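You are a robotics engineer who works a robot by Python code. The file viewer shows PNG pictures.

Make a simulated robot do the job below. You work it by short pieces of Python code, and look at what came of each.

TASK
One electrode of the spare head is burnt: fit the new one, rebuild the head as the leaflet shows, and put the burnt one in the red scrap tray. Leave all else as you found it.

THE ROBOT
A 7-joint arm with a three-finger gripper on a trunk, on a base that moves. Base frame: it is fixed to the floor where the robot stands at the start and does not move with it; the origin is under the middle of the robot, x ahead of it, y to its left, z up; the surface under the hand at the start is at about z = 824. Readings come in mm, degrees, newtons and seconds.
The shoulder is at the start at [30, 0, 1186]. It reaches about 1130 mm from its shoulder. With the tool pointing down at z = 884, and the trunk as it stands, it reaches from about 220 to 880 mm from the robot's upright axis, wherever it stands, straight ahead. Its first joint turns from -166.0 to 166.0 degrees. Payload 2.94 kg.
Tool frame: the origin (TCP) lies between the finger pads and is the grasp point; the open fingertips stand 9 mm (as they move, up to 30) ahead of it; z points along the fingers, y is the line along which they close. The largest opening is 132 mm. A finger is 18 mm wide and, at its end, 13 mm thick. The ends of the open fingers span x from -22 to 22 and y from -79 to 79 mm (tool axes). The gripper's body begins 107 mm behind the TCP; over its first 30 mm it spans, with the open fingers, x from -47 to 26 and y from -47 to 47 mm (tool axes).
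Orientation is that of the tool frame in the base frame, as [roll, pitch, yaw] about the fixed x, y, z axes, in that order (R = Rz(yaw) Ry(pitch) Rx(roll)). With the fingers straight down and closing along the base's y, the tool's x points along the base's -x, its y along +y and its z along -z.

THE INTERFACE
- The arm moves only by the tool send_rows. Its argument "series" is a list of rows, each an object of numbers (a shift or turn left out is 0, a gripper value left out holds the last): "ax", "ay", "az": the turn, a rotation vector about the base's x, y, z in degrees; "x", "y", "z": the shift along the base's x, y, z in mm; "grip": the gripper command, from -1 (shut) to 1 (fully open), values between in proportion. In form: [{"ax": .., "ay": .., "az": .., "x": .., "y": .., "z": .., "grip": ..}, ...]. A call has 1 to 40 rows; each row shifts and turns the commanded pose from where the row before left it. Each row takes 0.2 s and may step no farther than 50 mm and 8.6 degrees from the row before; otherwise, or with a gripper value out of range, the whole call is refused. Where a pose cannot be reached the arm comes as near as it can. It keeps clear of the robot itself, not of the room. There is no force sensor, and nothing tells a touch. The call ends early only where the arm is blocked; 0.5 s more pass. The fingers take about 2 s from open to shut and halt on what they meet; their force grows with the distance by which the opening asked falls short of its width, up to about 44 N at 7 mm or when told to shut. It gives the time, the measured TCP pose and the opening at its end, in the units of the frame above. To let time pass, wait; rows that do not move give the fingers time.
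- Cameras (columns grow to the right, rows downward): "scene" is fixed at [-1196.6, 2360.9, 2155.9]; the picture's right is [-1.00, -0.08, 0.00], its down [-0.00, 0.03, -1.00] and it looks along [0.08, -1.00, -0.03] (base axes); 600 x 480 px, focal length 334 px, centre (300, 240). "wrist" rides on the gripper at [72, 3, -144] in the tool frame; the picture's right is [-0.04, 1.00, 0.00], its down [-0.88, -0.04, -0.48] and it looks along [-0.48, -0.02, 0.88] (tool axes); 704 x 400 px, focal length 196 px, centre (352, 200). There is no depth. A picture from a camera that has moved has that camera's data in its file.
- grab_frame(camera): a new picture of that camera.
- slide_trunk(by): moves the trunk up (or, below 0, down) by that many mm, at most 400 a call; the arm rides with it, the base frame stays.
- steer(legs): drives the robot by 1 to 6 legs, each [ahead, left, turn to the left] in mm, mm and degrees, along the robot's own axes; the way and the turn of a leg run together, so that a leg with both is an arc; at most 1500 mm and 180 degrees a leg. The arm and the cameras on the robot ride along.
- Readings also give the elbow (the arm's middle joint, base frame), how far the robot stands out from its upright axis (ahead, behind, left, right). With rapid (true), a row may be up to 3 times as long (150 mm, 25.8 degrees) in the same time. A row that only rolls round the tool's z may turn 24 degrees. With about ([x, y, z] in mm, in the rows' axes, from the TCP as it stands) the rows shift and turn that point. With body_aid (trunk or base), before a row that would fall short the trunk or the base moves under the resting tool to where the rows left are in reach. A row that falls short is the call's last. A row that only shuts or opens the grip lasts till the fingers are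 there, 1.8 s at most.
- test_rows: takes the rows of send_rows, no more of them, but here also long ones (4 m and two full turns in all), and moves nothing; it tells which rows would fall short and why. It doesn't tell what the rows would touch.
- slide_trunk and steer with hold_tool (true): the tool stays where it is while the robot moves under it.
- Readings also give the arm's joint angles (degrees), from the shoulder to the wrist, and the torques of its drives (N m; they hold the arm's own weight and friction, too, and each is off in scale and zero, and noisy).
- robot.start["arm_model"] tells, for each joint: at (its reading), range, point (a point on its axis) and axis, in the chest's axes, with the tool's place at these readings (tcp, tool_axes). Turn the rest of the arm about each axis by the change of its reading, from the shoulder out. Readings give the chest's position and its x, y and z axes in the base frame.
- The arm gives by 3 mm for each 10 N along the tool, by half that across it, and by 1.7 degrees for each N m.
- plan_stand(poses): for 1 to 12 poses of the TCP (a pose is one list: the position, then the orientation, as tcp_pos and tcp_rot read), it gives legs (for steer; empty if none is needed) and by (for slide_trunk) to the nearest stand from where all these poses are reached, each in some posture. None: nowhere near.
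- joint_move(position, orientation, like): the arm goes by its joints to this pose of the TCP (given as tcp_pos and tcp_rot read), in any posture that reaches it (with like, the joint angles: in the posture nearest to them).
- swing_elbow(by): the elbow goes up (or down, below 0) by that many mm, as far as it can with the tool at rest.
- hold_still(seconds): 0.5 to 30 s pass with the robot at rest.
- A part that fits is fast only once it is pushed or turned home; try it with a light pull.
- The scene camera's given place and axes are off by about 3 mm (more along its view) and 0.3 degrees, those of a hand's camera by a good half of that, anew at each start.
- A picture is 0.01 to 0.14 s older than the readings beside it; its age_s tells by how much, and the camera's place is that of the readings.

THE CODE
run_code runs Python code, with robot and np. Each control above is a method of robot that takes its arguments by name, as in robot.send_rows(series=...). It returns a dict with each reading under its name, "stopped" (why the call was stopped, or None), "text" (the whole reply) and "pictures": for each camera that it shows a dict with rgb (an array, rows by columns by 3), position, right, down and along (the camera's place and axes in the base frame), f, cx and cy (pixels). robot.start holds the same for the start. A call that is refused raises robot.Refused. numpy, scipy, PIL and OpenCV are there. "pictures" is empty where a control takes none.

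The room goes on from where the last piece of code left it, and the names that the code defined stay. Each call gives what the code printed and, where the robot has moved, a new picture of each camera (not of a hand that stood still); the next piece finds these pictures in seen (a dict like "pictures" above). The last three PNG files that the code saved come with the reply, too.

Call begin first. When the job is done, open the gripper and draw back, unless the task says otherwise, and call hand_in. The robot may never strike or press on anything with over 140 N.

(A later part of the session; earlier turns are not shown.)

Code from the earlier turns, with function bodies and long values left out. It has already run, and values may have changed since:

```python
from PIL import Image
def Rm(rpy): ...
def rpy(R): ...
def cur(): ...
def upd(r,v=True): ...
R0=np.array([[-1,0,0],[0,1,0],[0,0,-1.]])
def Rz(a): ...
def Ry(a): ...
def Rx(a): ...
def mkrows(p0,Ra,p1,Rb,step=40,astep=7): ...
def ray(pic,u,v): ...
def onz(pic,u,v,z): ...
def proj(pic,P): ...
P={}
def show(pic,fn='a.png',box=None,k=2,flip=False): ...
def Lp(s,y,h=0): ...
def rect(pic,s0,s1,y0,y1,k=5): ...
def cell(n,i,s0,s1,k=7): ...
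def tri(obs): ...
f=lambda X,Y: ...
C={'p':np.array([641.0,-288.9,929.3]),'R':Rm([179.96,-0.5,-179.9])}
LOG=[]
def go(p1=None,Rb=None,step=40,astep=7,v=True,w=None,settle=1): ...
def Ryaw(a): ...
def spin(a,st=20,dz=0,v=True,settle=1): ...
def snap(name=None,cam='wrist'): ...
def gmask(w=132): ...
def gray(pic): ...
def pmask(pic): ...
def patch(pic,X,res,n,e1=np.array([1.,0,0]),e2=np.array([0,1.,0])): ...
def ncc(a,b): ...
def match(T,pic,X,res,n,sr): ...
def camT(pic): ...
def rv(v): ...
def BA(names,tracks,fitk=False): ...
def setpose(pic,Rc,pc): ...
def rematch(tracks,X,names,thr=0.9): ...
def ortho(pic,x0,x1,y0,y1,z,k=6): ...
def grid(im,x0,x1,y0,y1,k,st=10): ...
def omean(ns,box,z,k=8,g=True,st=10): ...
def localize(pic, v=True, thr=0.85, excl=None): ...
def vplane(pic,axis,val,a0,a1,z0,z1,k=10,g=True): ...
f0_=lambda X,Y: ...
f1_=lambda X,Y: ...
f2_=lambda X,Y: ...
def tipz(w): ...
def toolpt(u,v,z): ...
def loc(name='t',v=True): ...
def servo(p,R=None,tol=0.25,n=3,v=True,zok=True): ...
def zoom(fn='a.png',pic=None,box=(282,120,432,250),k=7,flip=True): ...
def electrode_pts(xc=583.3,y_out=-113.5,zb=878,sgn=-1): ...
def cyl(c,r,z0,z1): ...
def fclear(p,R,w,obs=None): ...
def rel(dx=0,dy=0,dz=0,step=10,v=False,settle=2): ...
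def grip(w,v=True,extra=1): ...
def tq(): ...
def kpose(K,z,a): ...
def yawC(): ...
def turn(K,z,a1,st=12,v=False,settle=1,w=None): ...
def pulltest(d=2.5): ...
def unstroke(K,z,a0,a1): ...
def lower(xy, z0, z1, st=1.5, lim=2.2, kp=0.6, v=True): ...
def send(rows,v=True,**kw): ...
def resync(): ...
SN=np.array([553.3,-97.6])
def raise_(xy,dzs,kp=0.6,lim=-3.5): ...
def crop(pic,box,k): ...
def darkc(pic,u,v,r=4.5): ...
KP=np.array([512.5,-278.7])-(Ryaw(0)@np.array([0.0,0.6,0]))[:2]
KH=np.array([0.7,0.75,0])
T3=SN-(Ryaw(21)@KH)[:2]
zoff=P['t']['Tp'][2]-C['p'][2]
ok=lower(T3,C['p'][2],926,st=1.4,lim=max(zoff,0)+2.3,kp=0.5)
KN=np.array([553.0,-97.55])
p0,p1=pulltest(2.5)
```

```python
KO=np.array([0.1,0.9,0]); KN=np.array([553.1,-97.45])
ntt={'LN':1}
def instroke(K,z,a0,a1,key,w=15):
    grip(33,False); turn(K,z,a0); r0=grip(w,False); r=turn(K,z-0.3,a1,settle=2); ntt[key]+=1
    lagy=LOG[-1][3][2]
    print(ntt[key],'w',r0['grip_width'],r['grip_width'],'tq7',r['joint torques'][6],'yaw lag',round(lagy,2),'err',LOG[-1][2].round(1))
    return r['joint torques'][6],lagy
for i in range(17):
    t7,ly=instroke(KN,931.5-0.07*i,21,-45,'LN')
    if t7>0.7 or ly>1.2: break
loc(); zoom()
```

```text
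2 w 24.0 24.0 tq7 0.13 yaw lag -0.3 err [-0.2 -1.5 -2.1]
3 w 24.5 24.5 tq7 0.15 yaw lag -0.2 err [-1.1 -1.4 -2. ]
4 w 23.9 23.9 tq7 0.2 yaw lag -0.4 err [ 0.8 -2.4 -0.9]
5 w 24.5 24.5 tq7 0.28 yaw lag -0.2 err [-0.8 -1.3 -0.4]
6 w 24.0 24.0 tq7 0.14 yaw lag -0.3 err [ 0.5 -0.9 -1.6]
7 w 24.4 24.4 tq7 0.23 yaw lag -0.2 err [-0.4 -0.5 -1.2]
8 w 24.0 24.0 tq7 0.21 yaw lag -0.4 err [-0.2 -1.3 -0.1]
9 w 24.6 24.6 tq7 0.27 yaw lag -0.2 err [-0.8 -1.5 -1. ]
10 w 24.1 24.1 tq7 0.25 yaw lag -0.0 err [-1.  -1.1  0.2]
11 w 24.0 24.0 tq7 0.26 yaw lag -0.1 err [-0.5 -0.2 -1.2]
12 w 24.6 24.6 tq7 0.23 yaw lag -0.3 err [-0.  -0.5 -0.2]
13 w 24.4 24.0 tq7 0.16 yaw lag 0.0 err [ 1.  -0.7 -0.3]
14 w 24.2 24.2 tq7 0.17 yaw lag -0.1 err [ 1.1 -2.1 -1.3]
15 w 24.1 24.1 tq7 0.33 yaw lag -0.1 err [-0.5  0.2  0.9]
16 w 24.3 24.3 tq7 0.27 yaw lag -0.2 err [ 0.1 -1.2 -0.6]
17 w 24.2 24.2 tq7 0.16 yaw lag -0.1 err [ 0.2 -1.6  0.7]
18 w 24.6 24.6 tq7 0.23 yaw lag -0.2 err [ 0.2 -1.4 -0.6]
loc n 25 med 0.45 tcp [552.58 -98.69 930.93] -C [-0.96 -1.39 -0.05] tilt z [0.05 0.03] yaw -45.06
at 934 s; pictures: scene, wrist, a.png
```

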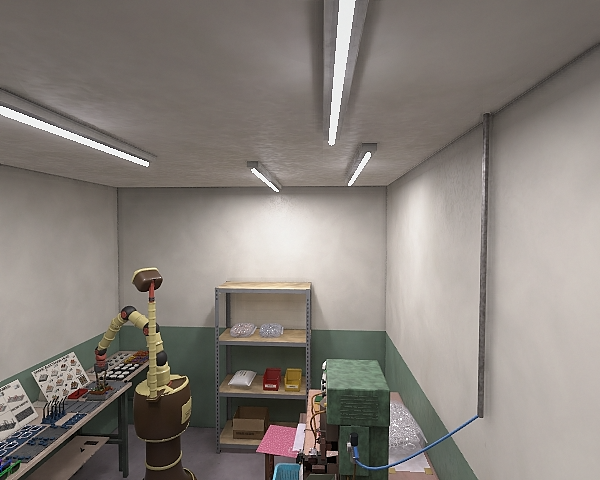

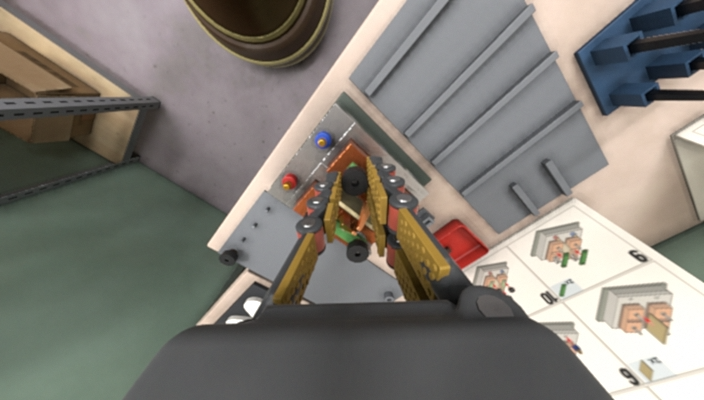

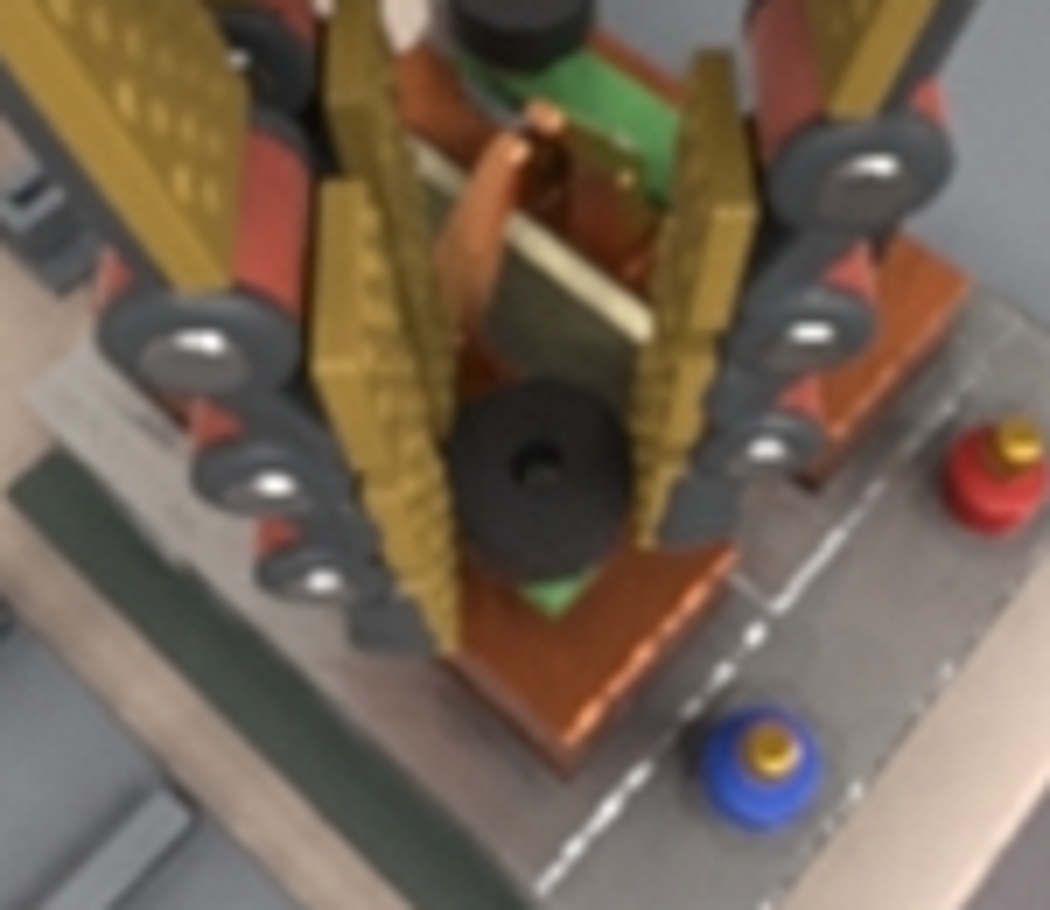

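```python
grip(34); rel(dz=20,step=7); rel(dz=45,step=15); go([540,-250,995],Ryaw(0))
KP=np.array([513.0,-355.3])-(Ryaw(0)@np.array([0.0,0.6,0]))[:2]
go([*KP,960]); go([*KP,895],step=20,settle=2); servo([*KP,895],Ryaw(0),tol=0.6,n=2); loc('kp2')
a=darkc(P['kp2'],*proj(P['kp2'],[513,-355.3,845]),4); kx=onz(P['kp2'],*a,845); print(kx)
Image.fromarray(omean(['kp2'],(495,531,-373,-335),845,12,st=5)).save('b.png')
rel(dz=-22,step=8); servo([*KP,872],Ryaw(0),tol=0.5,n=2)
zoff=P['t']['Tp'][2]-C['p'][2]
lower(KP,C['p'][2],861.3-zoff,st=3.5,lim=zoff+2.5); servo([*KP,861.2],Ryaw(0),tol=0.55,n=3); zoom()
```

```text
grip 34 -> 33.9 t 935.3
t 940.7 C [ 540. -250.  995.] err [-1.6 -1.3  3.7] [ 0.1 -0.1 -0.1] w 33.9 j7 -26.6
t 942.1 C [ 513.  -355.9  960. ] err [-0.5 -0.8  2.3] [ 0.1 -0.1 -0.1] w 33.9 j7 -36.9
t 943.5 C [ 513.  -355.9  895. ] err [0.3 1.6 1.5] [ 0.1 -0.1 -0.1] w 33.9 j7 -36.7
servo 2 at [ 513.18 -355.5   894.52] err [ 0.18  0.4  -0.48] rot [ 0.1  -0.07 -0.09] C [ 514.23 -354.36  893.34]
loc n 26 med 0.48 tcp [ 513.19 -355.52  894.52] -C [-1.04 -1.16  1.18] tilt z [0.07 0.1 ] yaw -0.09
[ 512.84753476 -355.35483958  845.        ]
servo 2 at [ 514.08 -356.93  871.55] err [ 1.08 -1.03 -0.45] rot [ 0.1  -0.09 -0.12] C [ 514.14 -355.67  871.08]
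z 868.01 lag 0.43 xy err [-0.49  0.04] Cxy [0.49 0.86] tq [-26.08, -33.51, -8.63]
z 863.79 lag -0.29 xy err [-0.51 -0.01] Cxy [0.79 0.86] tq [-26.38, -33.37, -8.22]
z 860.88 lag 0.05 xy err [ 0.39 -0.74] Cxy [1.1  0.86] tq [-26.12, -33.18, -8.37]
servo 2 at [ 512.88 -355.39  861.28] err [-0.12  0.51  0.08] rot [ 0.08 -0.1  -0.18] C [ 513.84 -354.91  861.03]
at 951 s; pictures: scene, wrist, b.png, a.png
```

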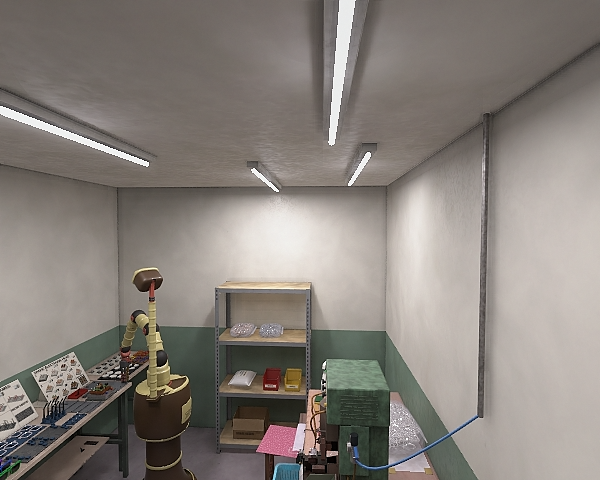

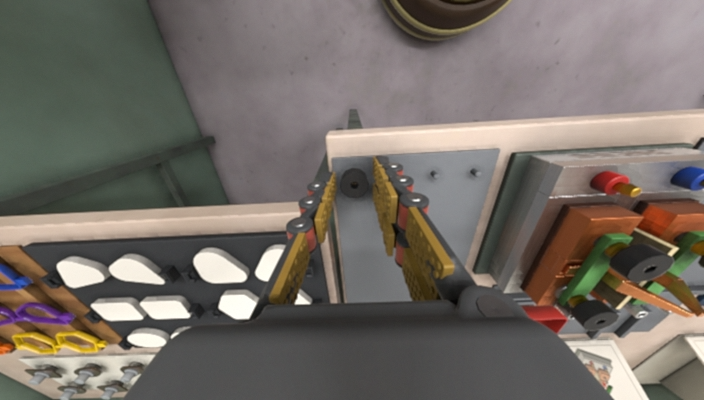

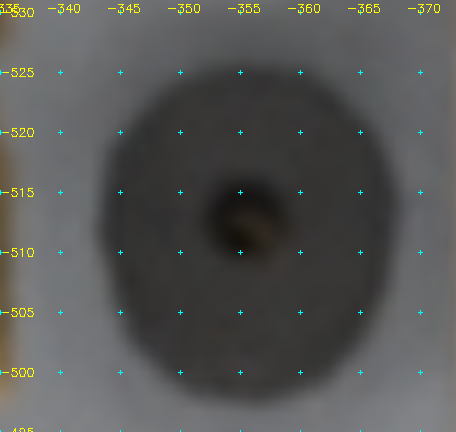

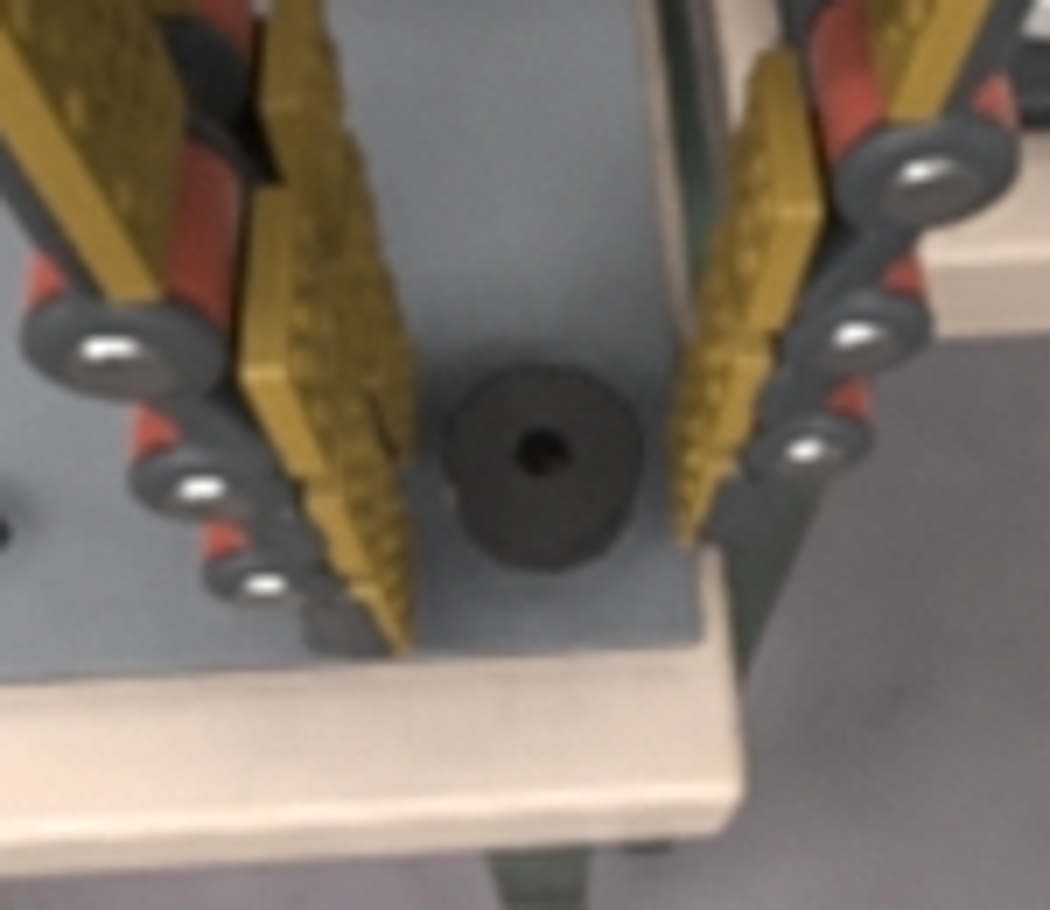

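```python
grip(15,extra=2); loc('kr2'); loc(v=False); raise_(P['kr2']['Tp'][:2],[3,4,6],lim=-6); rel(dz=30,step=10); loc('kr3')
for n in ('kr2','kr3'):
    a=darkc(P[n],355,184.3,5); print(n,np.round(a,2),toolpt(*a,P['kr2']['Tp'][2]-845).round(2))
zoom('a.png',P['kr3'],(315,150,395,220),12)
```

```text
grip 15 -> 24.0 t 952.5
loc n 15 med 0.31 tcp [ 512.77 -355.58  861.59] -C [-1.07 -0.66  0.56] tilt z [-0.17  0.21] yaw -0.15
z 864.97 lag 0.95 xy err [ 0.53 -0.53] Cxy [1.07 0.66] tq [-25.76, -34.12, -9.21] w 24.0
z 868.77 lag 0.74 xy err [ 0.67 -0.74] Cxy [0.76 0.98] tq [-25.83, -33.93, -8.85] w 24.0
z 875.01 lag 0.99 xy err [-0.04  0.54] Cxy [0.35 1.43] tq [-25.92, -33.74, -8.63] w 24.0
loc n 29 med 0.48 tcp [ 512.26 -355.9   904.88] -C [-0.86 -1.75  0.85] tilt z [-0.19  0.29] yaw -0.07
kr2 [354.91 185.75] [-0.58  0.35 16.59]
kr3 [354.86 186.23] [-1.05  0.28 16.59]
at 956 s; pictures: scene, wrist, a.png
```

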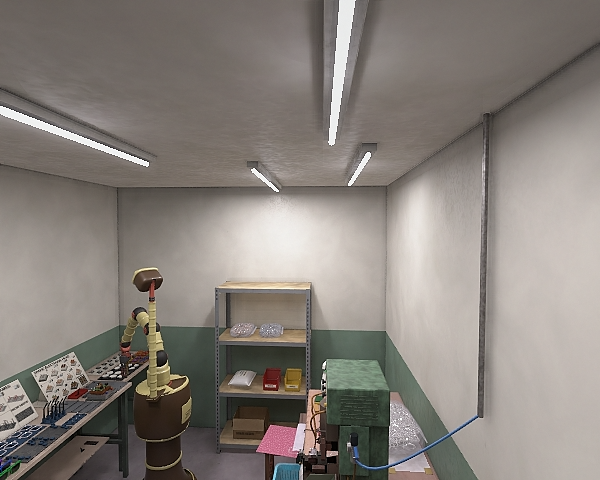

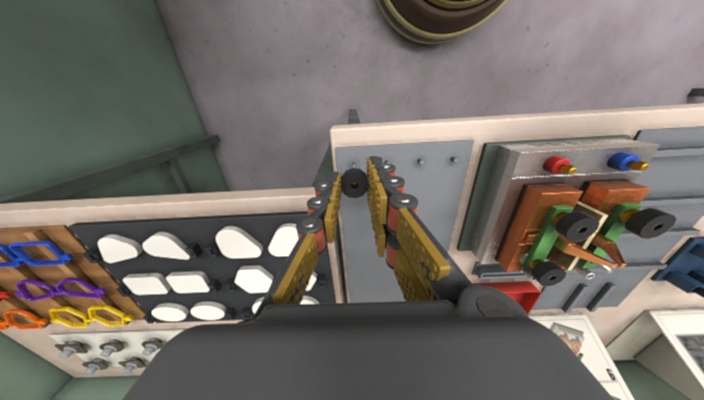

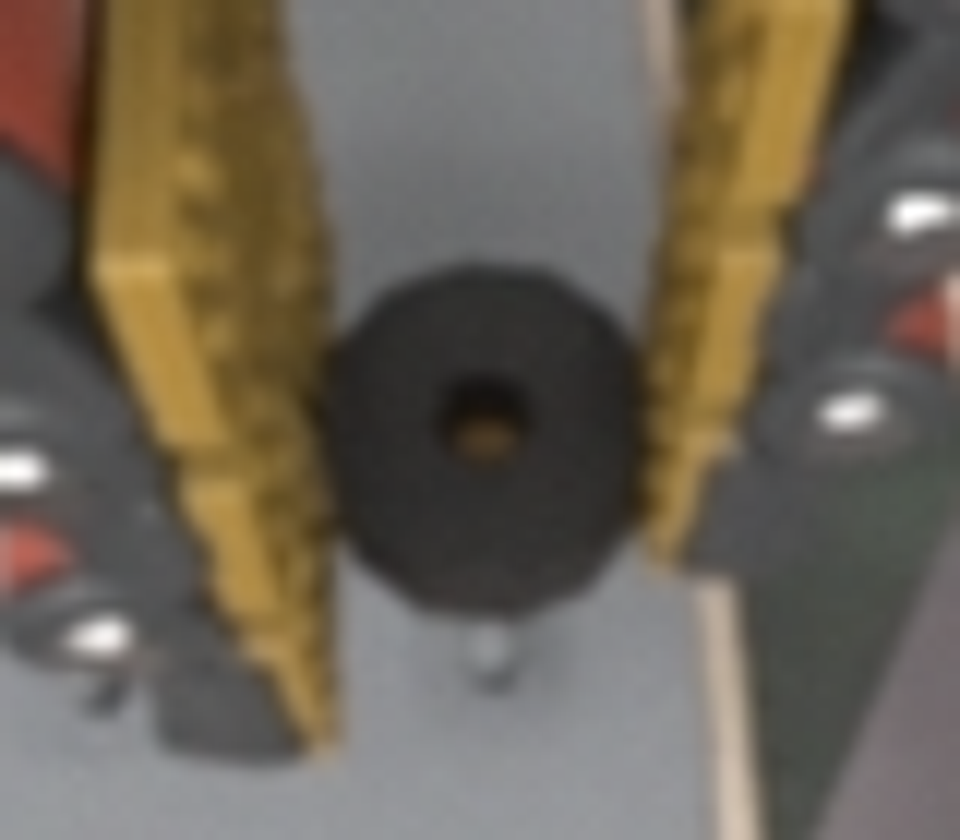

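```python
KH=np.array([-0.2,0.15,0]); KF=np.array([613.35,-97.0])
T4=KF-(Ryaw(44)@KH)[:2]; print(T4)
rel(dz=90,step=25); go([*T4,992],Ryaw(44),step=30); go([*T4,960],step=12,settle=2); servo([*T4,959],Ryaw(44),tol=0.5,n=2)
rel(dz=-12,step=4); servo([*T4,946.5],Ryaw(44),tol=0.35,n=5)
zoff=P['t']['Tp'][2]-C['p'][2]; b0=P['t']['Tp']-C['p']; print(b0)
ok=lower(T4,C['p'][2],927,st=1.4,lim=zoff+2.3,kp=0.4); print(ok); zoom()
```

```text
[613.3103308  -97.24683264]
t 961.1 C [613.3 -97.2 992. ] err [ 2.9 -1.6  0.8] [ 0.35 -0.08  0.2 ] w 24.0 j7 -54.4
t 962.3 C [613.3 -97.2 960. ] err [ 0.7 -1.  -0.4] [ 0.35 -0.08  0.2 ] w 24.0 j7 -54.4
servo 2 at [613.31 -97.61 958.44] err [-0.   -0.37 -0.56] rot [0.31 0.06 0.1 ] C [613.56 -96.61 958.17]
servo 5 at [613.33 -97.32 947.04] err [ 0.02 -0.08  0.54] rot [ 0.26 -0.29  0.07] C [613.56 -96.71 946.25]
[-0.23116    -0.61421544  0.79337019]
z 945.47 lag 0.63 xy err [-0.05 -0.14] Cxy [0.25 0.54] tq [-24.48, -34.39, -9.85]
z 943.6 lag 0.16 xy err [-0.05 -0.  ] Cxy [0.25 0.54] tq [-24.69, -33.82, -9.35]
z 943.28 lag 1.24 xy err [-0.06 -0.17] Cxy [0.25 0.54] tq [-24.88, -34.02, -9.42]
z 941.43 lag 0.78 xy err [0.02 0.25] Cxy [0.25 0.54] tq [-25.0, -34.17, -9.6]
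z 939.35 lag 0.1 xy err [-0.31  0.62] Cxy [0.25 0.54] tq [-24.6, -33.86, -10.02]
z 938.41 lag 0.57 xy err [-0.27  0.68] Cxy [0.38 0.29] tq [-24.98, -34.19, -9.61]
z 936.54 lag 0.09 xy err [-0.18 -0.74] Cxy [0.38 0.02] tq [-24.99, -33.71, -9.46]
z 934.83 lag -0.22 xy err [-0.09  0.43] Cxy [0.38 0.32] tq [-25.13, -33.96, -9.28]
z 934.24 lag 0.59 xy err [ 0.16 -0.17] Cxy [0.38 0.15] tq [-24.63, -35.38, -11.08]
z 932.09 lag -0.15 xy err [-0.58  0.01] Cxy [0.38 0.15] tq [-25.64, -35.85, -11.14]
z 932.06 lag 1.22 xy err [-0.5  -0.11] Cxy [0.61 0.15] tq [-24.59, -35.73, -11.74]
z 932.08 lag 2.63 xy err [-0.54 -0.06] Cxy [0.81 0.15] tq [-23.57, -34.51, -11.32]
z 932.07 lag 4.02 xy err [-0.59 -0.21] Cxy [1.02 0.15] tq [-21.98, -32.46, -11.21]
False
at 978 s; pictures: scene, wrist, a.png
```

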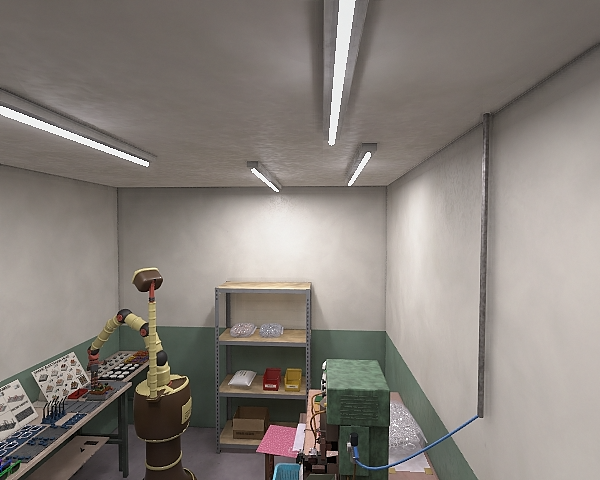

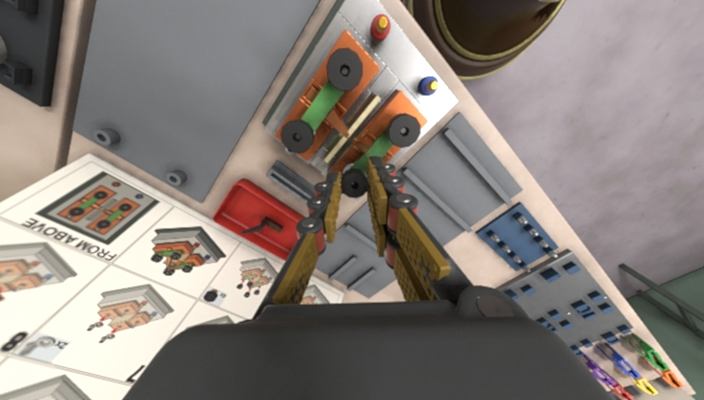

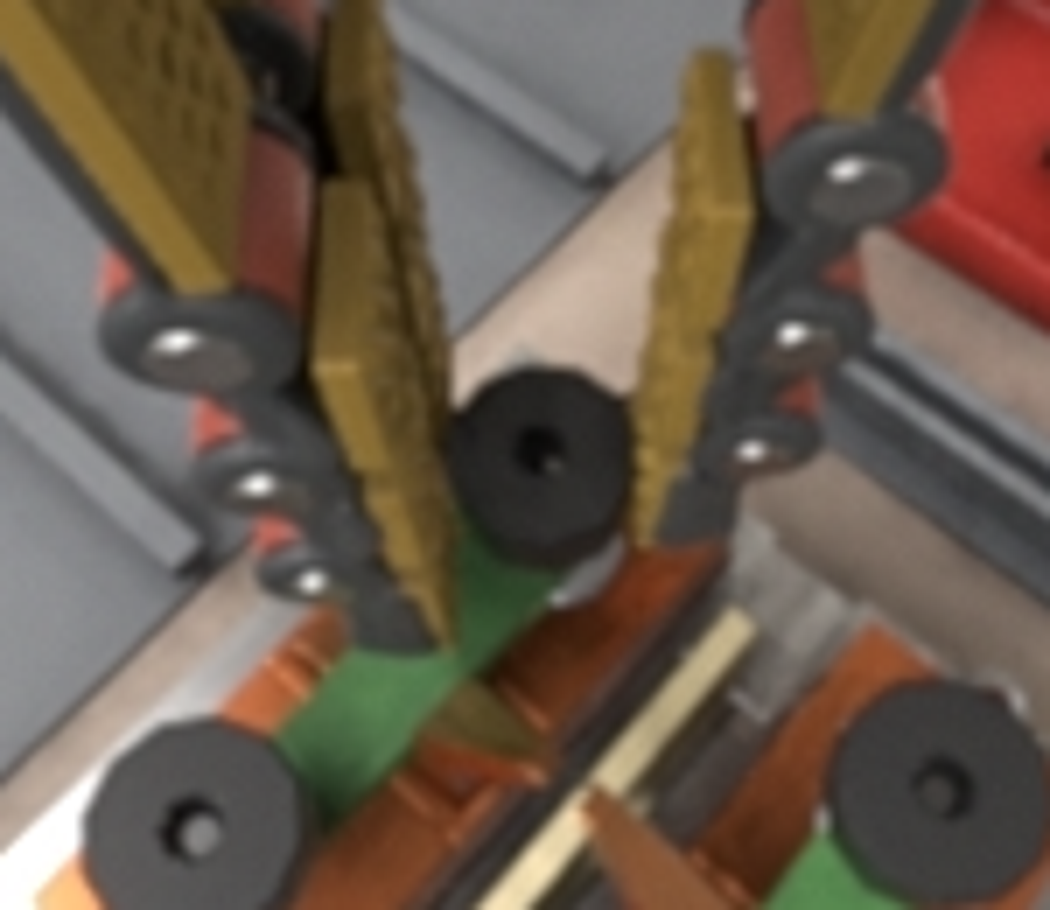

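```python
bias=np.array([-0.5,-0.4,0.4]); KO=np.array([-0.1,0.4,0]); KF=np.array([612.9,-97.1])
turn(KF,930.7,44); loc(); print(tq())
turn(KF,930.5,-21,settle=2); loc(); print(tq())
turn(KF,931.8,-21,settle=2); p0,p1=pulltest(2.5); print('pull',(p1-p0).round(2)); rel(dz=-2.5)
ntt['LF']=1
if p1[2]-p0[2]<0.6:
    KO=np.array([0.1,0.8,0]); KF=np.array([613.2,-96.8])
    for i in range(17):
        t7,ly=instroke(KF,931.5-0.07*i,45,-21,'LF')
        if t7>0.7 or ly>1.2: break
loc(); zoom()
```

```text
loc n 23 med 0.5 tcp [612.6  -97.54 932.14] -C [-1.   -0.49  1.84] tilt z [0.03 0.38] yaw 44.09
[-1.98, -23.47, -33.17, -10.49, 0.12, -0.9, 0.23]
loc n 59 med 0.26 tcp [612.41 -96.79 931.55] -C [-0.75  0.25  1.45] tilt z [0.05 0.05] yaw -21.05
[-1.08, -24.76, -35.07, -11.11, -0.25, -1.18, 0.22]
pull [-0.03 -0.08  0.05]
2 w 24.4 24.4 tq7 0.21 yaw lag -0.3 err [ 0.6 -1.5  1. ]
3 w 24.2 24.2 tq7 0.15 yaw lag -0.3 err [-0.6 -0.3  1.7]
4 w 24.3 24.3 tq7 0.21 yaw lag -0.4 err [ 0.7 -0.3  0.3]
5 w 23.9 23.9 tq7 0.21 yaw lag 0.0 err [ 0.8 -0.4  0.5]
6 w 24.5 24.5 tq7 0.21 yaw lag -0.0 err [ 1.1 -1.3  0.2]
7 w 23.7 23.7 tq7 0.23 yaw lag -0.3 err [ 0.4 -0.6  1.1]
8 w 24.1 24.1 tq7 0.3 yaw lag -0.3 err [-0.1 -0.8  1.4]
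9 w 23.9 23.9 tq7 0.12 yaw lag -0.1 err [ 0.2 -0.4  1.1]
10 w 24.7 24.7 tq7 0.11 yaw lag -0.4 err [ 0.2 -1.4  1.8]
11 w 24.0 24.0 tq7 0.21 yaw lag -0.0 err [ 0.5 -0.3  2.6]
12 w 24.0 24.0 tq7 0.22 yaw lag -0.2 err [-1.7 -0.5  2.5]
13 w 24.3 24.3 tq7 0.14 yaw lag -0.3 err [-0.1  0.1  2.3]
14 w 24.5 24.1 tq7 0.21 yaw lag -0.2 err [ 0.6 -0.6  1.3]
15 w 24.4 24.4 tq7 0.21 yaw lag -0.4 err [ 0.7 -1.3  0.6]
16 w 23.9 23.9 tq7 0.16 yaw lag -0.1 err [ 1.2 -0.2  1.4]
17 w 24.7 24.7 tq7 0.25 yaw lag 0.0 err [ 1.5 -1.5  1.7]
18 w 23.9 23.9 tq7 0.19 yaw lag -0.1 err [ 1.  -0.4  2.6]
loc n 58 med 0.27 tcp [613.31 -97.24 931.55] -C [-0.2  -0.06  1.87] tilt z [ 0.22 -0.05] yaw -21.18
at 1105 s; pictures: scene, wrist, a.png
```

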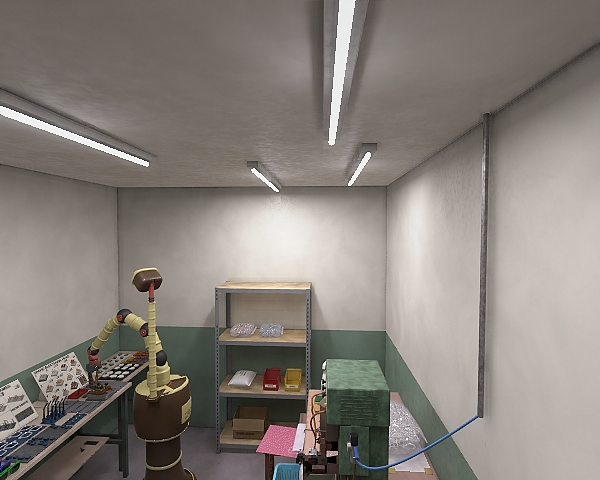

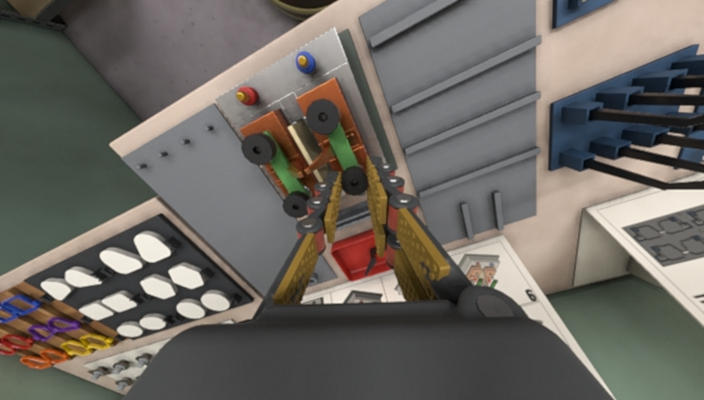

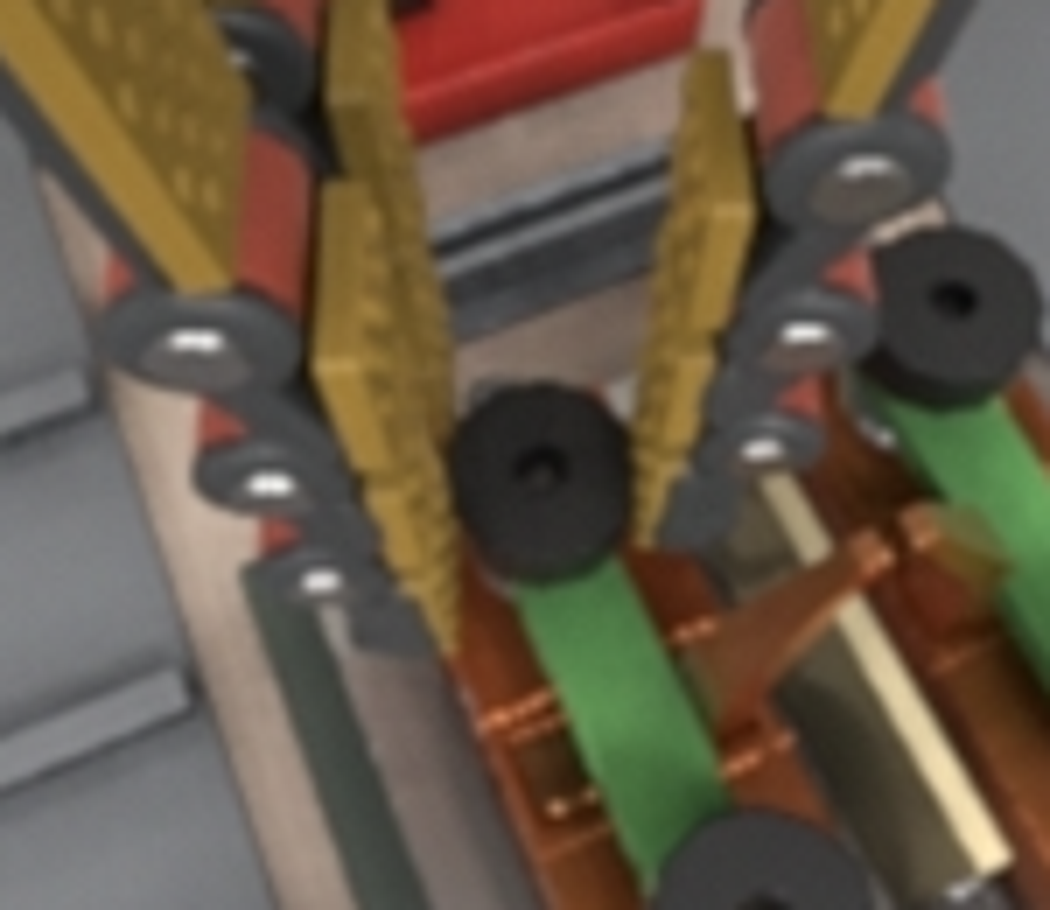

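```python
def finish(K,z,a0,a1,key,w=21,nmax=6,thr=0.55):
    for s_ in range(nmax):
        grip(33,False); turn(K,z,a0); r0=grip(w,False); ntt[key]+=1; out=[]
        for a in np.linspace(a0,a1,10)[1:]:
            r=turn(K,z-0.2,a,settle=2); t7=r['joint torques'][6]; out.append((t7,round(float(LOG[-1][3][2]),1)))
            if t7>thr: print(ntt[key],r0['grip_width'],out,'at',a); return a
        print(ntt[key],r0['grip_width'],out)
    return None
bias=np.array([-0.2,-0.4,1.2])
a_=finish(KF,930.2,45,-21,'LF',nmax=5); loc(); zoom()
```

```text
19 24.5 [(0.28, 0.2), (0.25, -0.1), (0.13, -0.2), (0.24, -0.3), (0.2, -0.0), (0.2, -0.3), (0.23, -0.1), (0.17, -0.1), (0.25, 0.1)]
20 24.5 [(0.17, 0.0), (0.24, 0.1), (0.27, -0.1), (0.27, -0.1), (0.26, -0.1), (0.24, -0.0), (0.25, -0.1), (0.26, -0.1), (0.3, -0.2)]
21 24.6 [(0.21, 0.0), (0.26, -0.1), (0.27, -0.2), (0.22, -0.2), (0.2, -0.0), (0.14, -0.1), (0.27, -0.1), (0.26, 0.1), (0.31, 0.1)]
22 24.2 [(0.32, 0.1), (0.29, -0.0), (0.33, -0.0), (0.4, 0.2), (0.3, -0.0), (0.33, 0.2), (0.33, 0.3), (0.32, -0.0), (0.33, 0.2)]
23 24.7 [(0.25, 0.3), (0.42, 0.4), (0.41, 0.4), (0.47, 0.4), (0.4, 0.5), (0.41, 0.5), (0.36, 0.1), (0.44, 0.6), (0.29, -0.1)]
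loc n 57 med 0.24 tcp [613.25 -97.25 930.69] -C [ 0.04 -0.07  1.89] tilt z [-0.08  0.13] yaw -20.9
at 1160 s; pictures: scene, wrist, a.png
```

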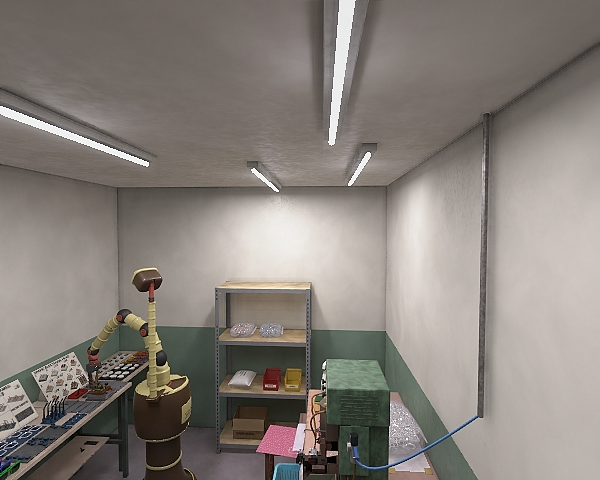

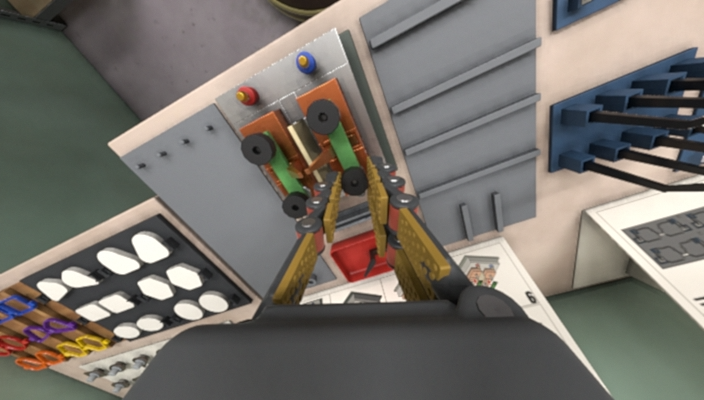

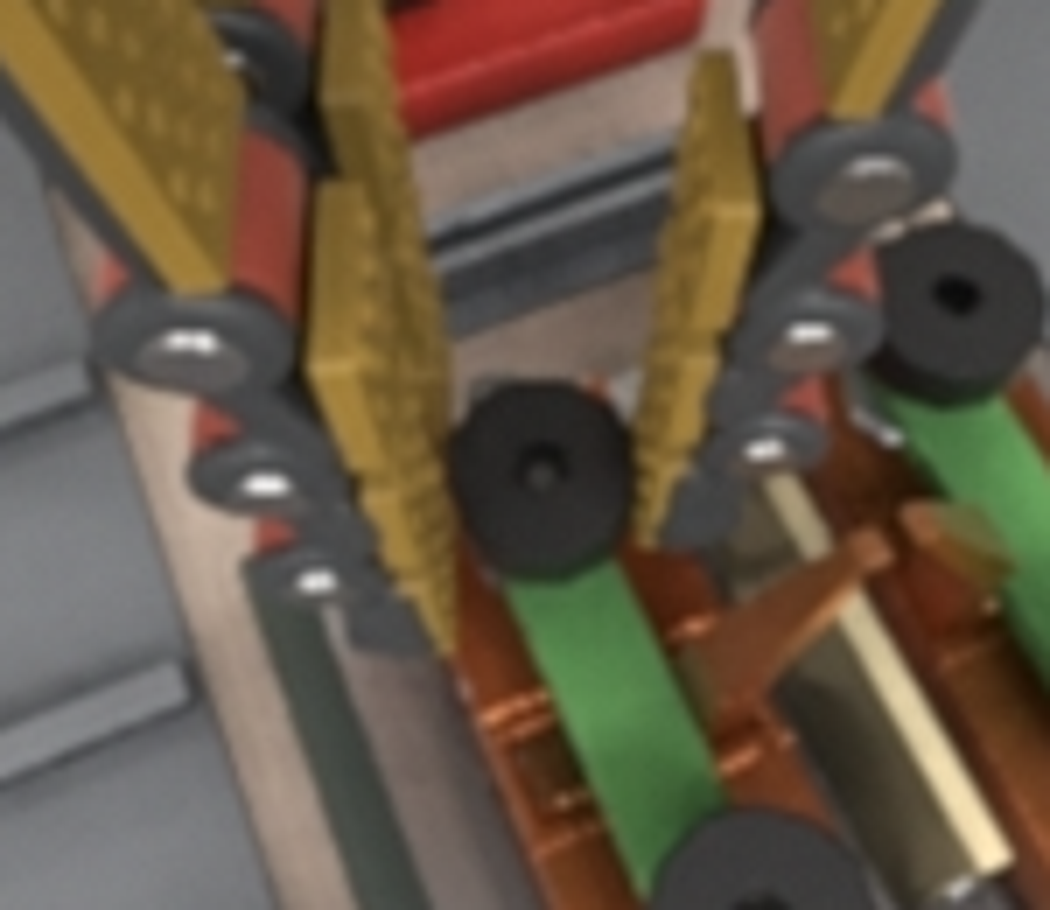

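```python
def snug(K,z,a0,n=8,thr=0.7,st=3):
    grip(33,False); turn(K,z,a0); r0=grip(15,False); out=[]
    for i in range(1,n+1):
        r=turn(K,z,a0-st*i,settle=2); t7=r['joint torques'][6]; out.append((t7,round(float(LOG[-1][3][2]),1),r['grip_width']))
        if t7>thr: break
    print(out); return t7
snug(KF,930.2,20); loc(); zoom()
```

```text
[(0.41, 0.4, 23.6), (0.35, 0.3, 23.6), (0.5, 0.3, 23.6), (0.49, 0.3, 23.6), (0.44, 0.3, 23.6), (0.45, 0.3, 23.6), (0.45, 0.6, 23.6), (0.54, 0.6, 23.6)]
loc n 68 med 0.34 tcp [613.52 -97.6  930.26] -C [ 0.08 -0.39  1.26] tilt z [0.05 0.09] yaw -3.35
at 1170 s; pictures: scene, wrist, a.png
```

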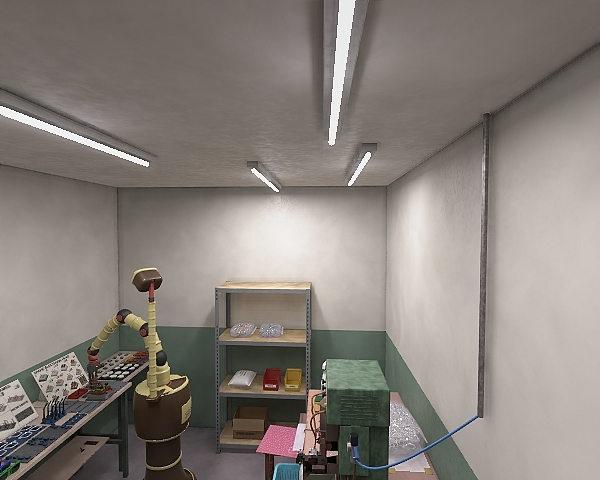

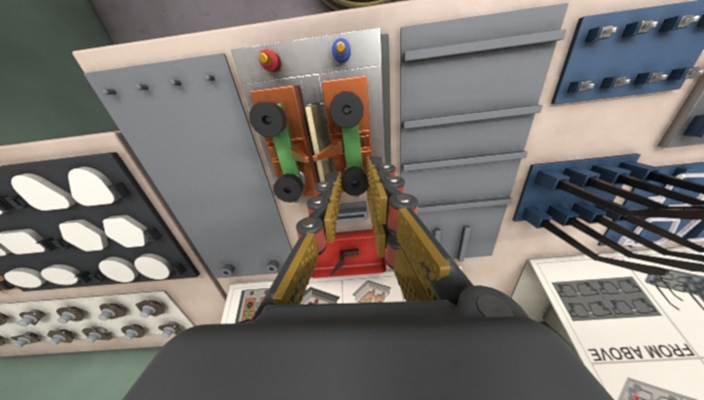

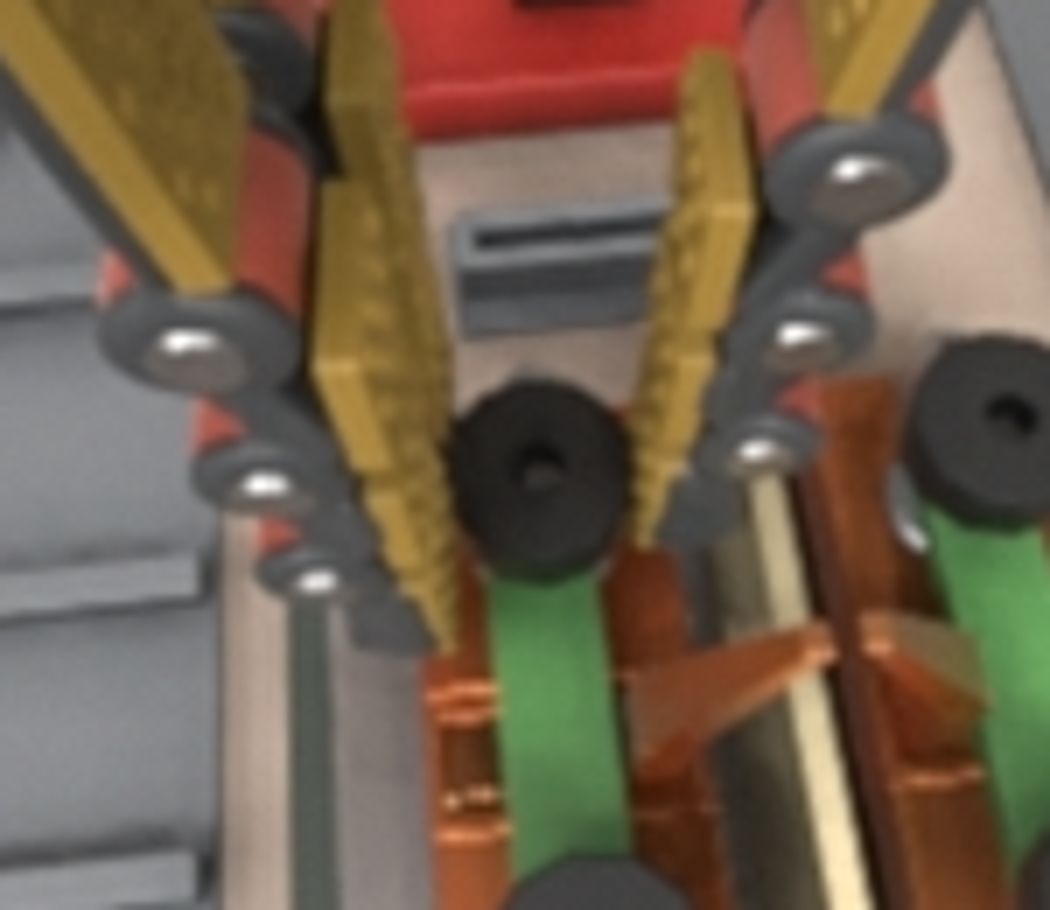

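```python
grip(34); rel(dz=20,step=7); rel(dz=25,step=13)
KO=np.array([0.1,0.9,0])
tn=KN-(Ryaw(0)@KO)[:2]
go([*tn,975],Ryaw(0)); go([*tn,950],step=12,settle=2); servo([*tn,950],Ryaw(0),tol=0.5,n=2)
bias=P['t']['Tp']-C['p']; print(bias); bias=0.5*bias+0.5*np.array([-0.7,-0.9,0.3])
go(kpose(KN,930.2,0),Ryaw(0),step=7,settle=2); loc()
def finish2(K,z,a0,a1,key,nmax=6,thr=0.44):
    for s_ in range(nmax):
        grip(33,False); turn(K,z,a0); r0=grip(15,False); ntt[key]+=1; out=[]
        for a in np.linspace(a0,a1,10)[1:]:
            r=turn(K,z-0.2,a,settle=2); t7=r['joint torques'][6]; out.append((t7,round(float(LOG[-1][3][2]),1)))
            if t7>0.62 or (len(out)>=3 and np.mean([o[0] for o in out[-3:]])>thr): print(ntt[key],r0['grip_width'],out,'at',a); return a
        print(ntt[key],r0['grip_width'],r['grip_width'],out)
    return None
a_=finish2(KN,930.2,21,-45,'LN',nmax=6); loc(); zoom()
```

```text
grip 34 -> 34.0 t 1170.9
t 1174.1 C [553.2 -98.4 975. ] err [ 0.6 -1.3  2.1] [0.1 0.1 0.1] w 34.0 j7 -11.1
t 1175.3 C [553.2 -98.4 950. ] err [-1.2 -0.8  1.4] [ 0.1 -0.2  0. ] w 34.0 j7 -11.2
servo 1 at [553.68 -98.46 949.52] err [ 0.48 -0.11 -0.48] rot [ 0.13 -0.18  0.03] C [553.98 -98.09 948.83]
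[-0.30440163 -0.36989438  0.68794347]
t 1177.0 C [553.7 -97.7 929.7] err [-0.6 -1.5  0.6] [ 0.1 -0.1  0. ] w 34.0 j7 -11.2
loc n 67 med 0.2 tcp [553.02 -98.35 930.16] -C [-0.68 -0.64  0.45] tilt z [0.14 0.14] yaw 0.02
19 24.1 24.1 [(0.18, -0.1), (0.22, -0.0), (0.26, -0.2), (0.16, -0.2), (0.17, 0.3), (0.27, -0.2), (0.16, 0.2), (0.32, -0.2), (0.22, 0.3)]
20 24.2 24.2 [(0.17, 0.0), (0.17, -0.1), (0.14, -0.2), (0.27, 0.1), (0.21, 0.1), (0.18, -0.1), (0.28, -0.2), (0.14, -0.1), (0.16, -0.0)]
21 24.7 24.7 [(0.3, 0.0), (0.23, 0.1), (0.22, -0.2), (0.26, 0.0), (0.27, 0.1), (0.31, -0.0), (0.26, -0.3), (0.34, -0.1), (0.28, 0.1)]
22 24.2 24.0 [(0.24, 0.1), (0.25, 0.2), (0.3, -0.0), (0.37, 0.0), (0.33, 0.3), (0.35, 0.3), (0.34, 0.0), (0.35, 0.1), (0.4, 0.2)]
23 23.9 23.9 [(0.39, 0.3), (0.38, 0.4), (0.41, 0.2), (0.36, 0.2), (0.4, 0.3), (0.4, 0.3), (0.39, 0.3), (0.36, 0.5), (0.48, 0.5)]
24 24.4 [(0.35, -0.2), (0.57, 0.6), (0.5, 0.2)] at -1.0
loc n 66 med 0.22 tcp [554.21 -97.67 930.12] -C [0.52 0.05 0.61] tilt z [0.13 0.04] yaw -0.76
at 1239 s; pictures: scene, wrist, a.png
```

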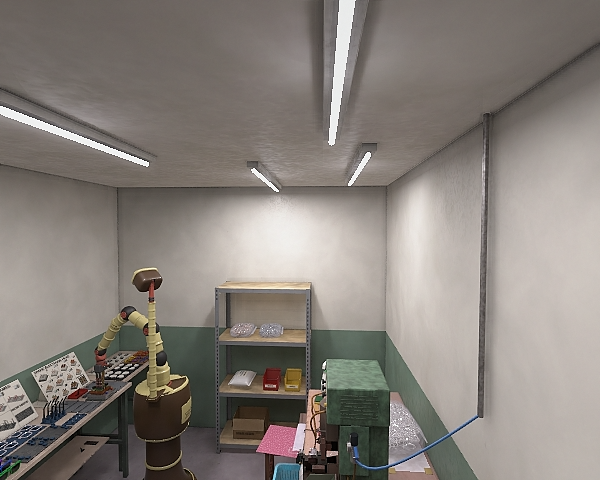

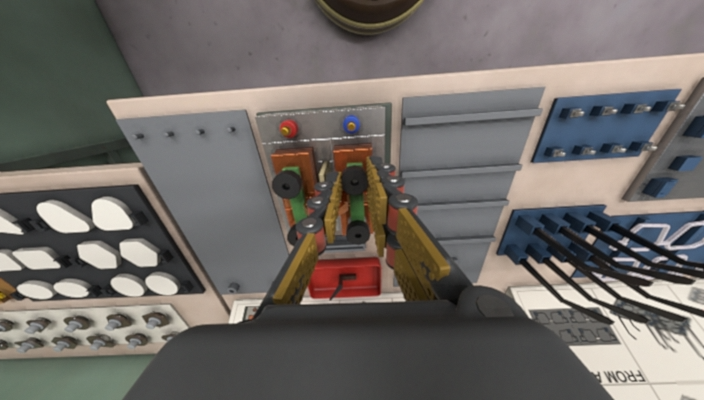

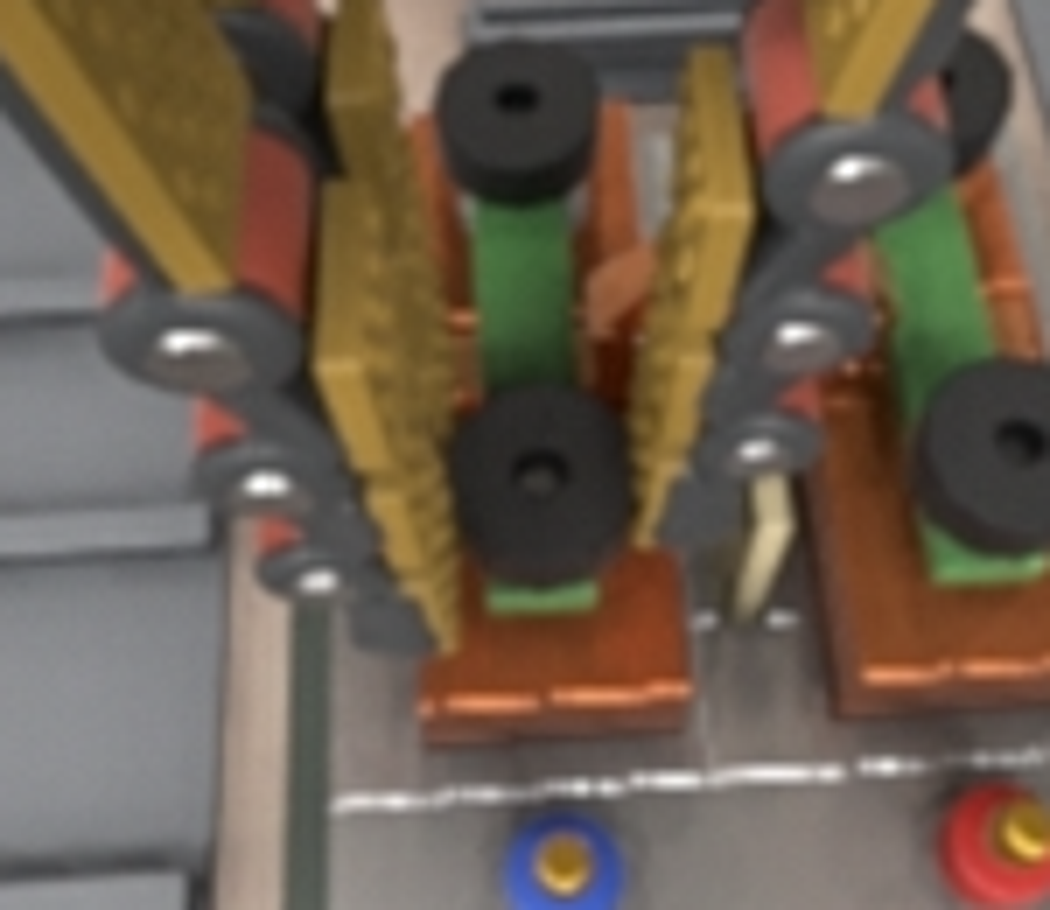

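```python
grip(34); rel(dz=20,step=7); rel(dz=45,step=15)
Rs=Rz(-80)@Ry(-35)@R0
go([583,-105,995],Rs,w=132); go([583.9,-122.2,959],Rs,settle=2); loc('f2')
Image.fromarray(np.vstack([vplane(P[n],'y',-97,645,520,865,930,9) for n in ('f2','h2')])).save('a.png')
go([583,-110,1000],Rs); go([561.7,-128,1003],Ry(-20)@R0,settle=2); loc('f1')
go([641.5,-150,1009],R0,settle=2); loc('f0')
Image.fromarray(np.hstack([crop(P[n],(270,10,430,225),5) for n in ('f1','h1')])).save('b.png')
Image.fromarray(np.hstack([crop(P[n],(290,0,450,240),5) for n in ('f0','h0')])).save('c.png')
```

```text
grip 34 -> 33.4 t 1239.7
t 1245.2 C [ 583. -105.  995.] err [ 1.  -0.9  0.6] [-0.01  0.08  0.04] w 131.6 j7 121.0
t 1246.3 C [ 583.9 -122.2  959. ] err [ 0.6 -1.8  0.3] [-0.1  -0.02 -0.  ] w 131.6 j7 123.6
loc n 18 med 0.33 tcp [ 585.48 -123.85  958.62] -C [ 1.58 -1.65 -0.38] tilt z [  5.76 -32.43] yaw -79.98
t 1247.7 C [ 583. -110. 1000.] err [ 1.7 -2.4 -0.9] [-0.08 -0.1   0.06] w 131.6 j7 120.3
t 1251.5 C [ 561.7 -128.  1003. ] err [-0.1 -0.5 -0.9] [-0.19 -0.1   0.13] w 131.6 j7 -39.1
loc n 84 med 0.21 tcp [ 562.   -129.07 1002.48] -C [ 0.3  -1.07 -0.52] tilt z [19.7  -0.03] yaw 0.19
t 1252.9 C [ 641.5 -150.  1009. ] err [-0.2 -2.2 -1.6] [-0.  -0.2 -0.1] w 132.0 j7 -14.1
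loc n 99 med 0.13 tcp [ 640.87 -151.82 1008.64] -C [-0.63 -1.82 -0.36] tilt z [ 0.26 -0.03] yaw -0.11
at 1253 s; pictures: scene, wrist, a.png, b.png, c.png
```

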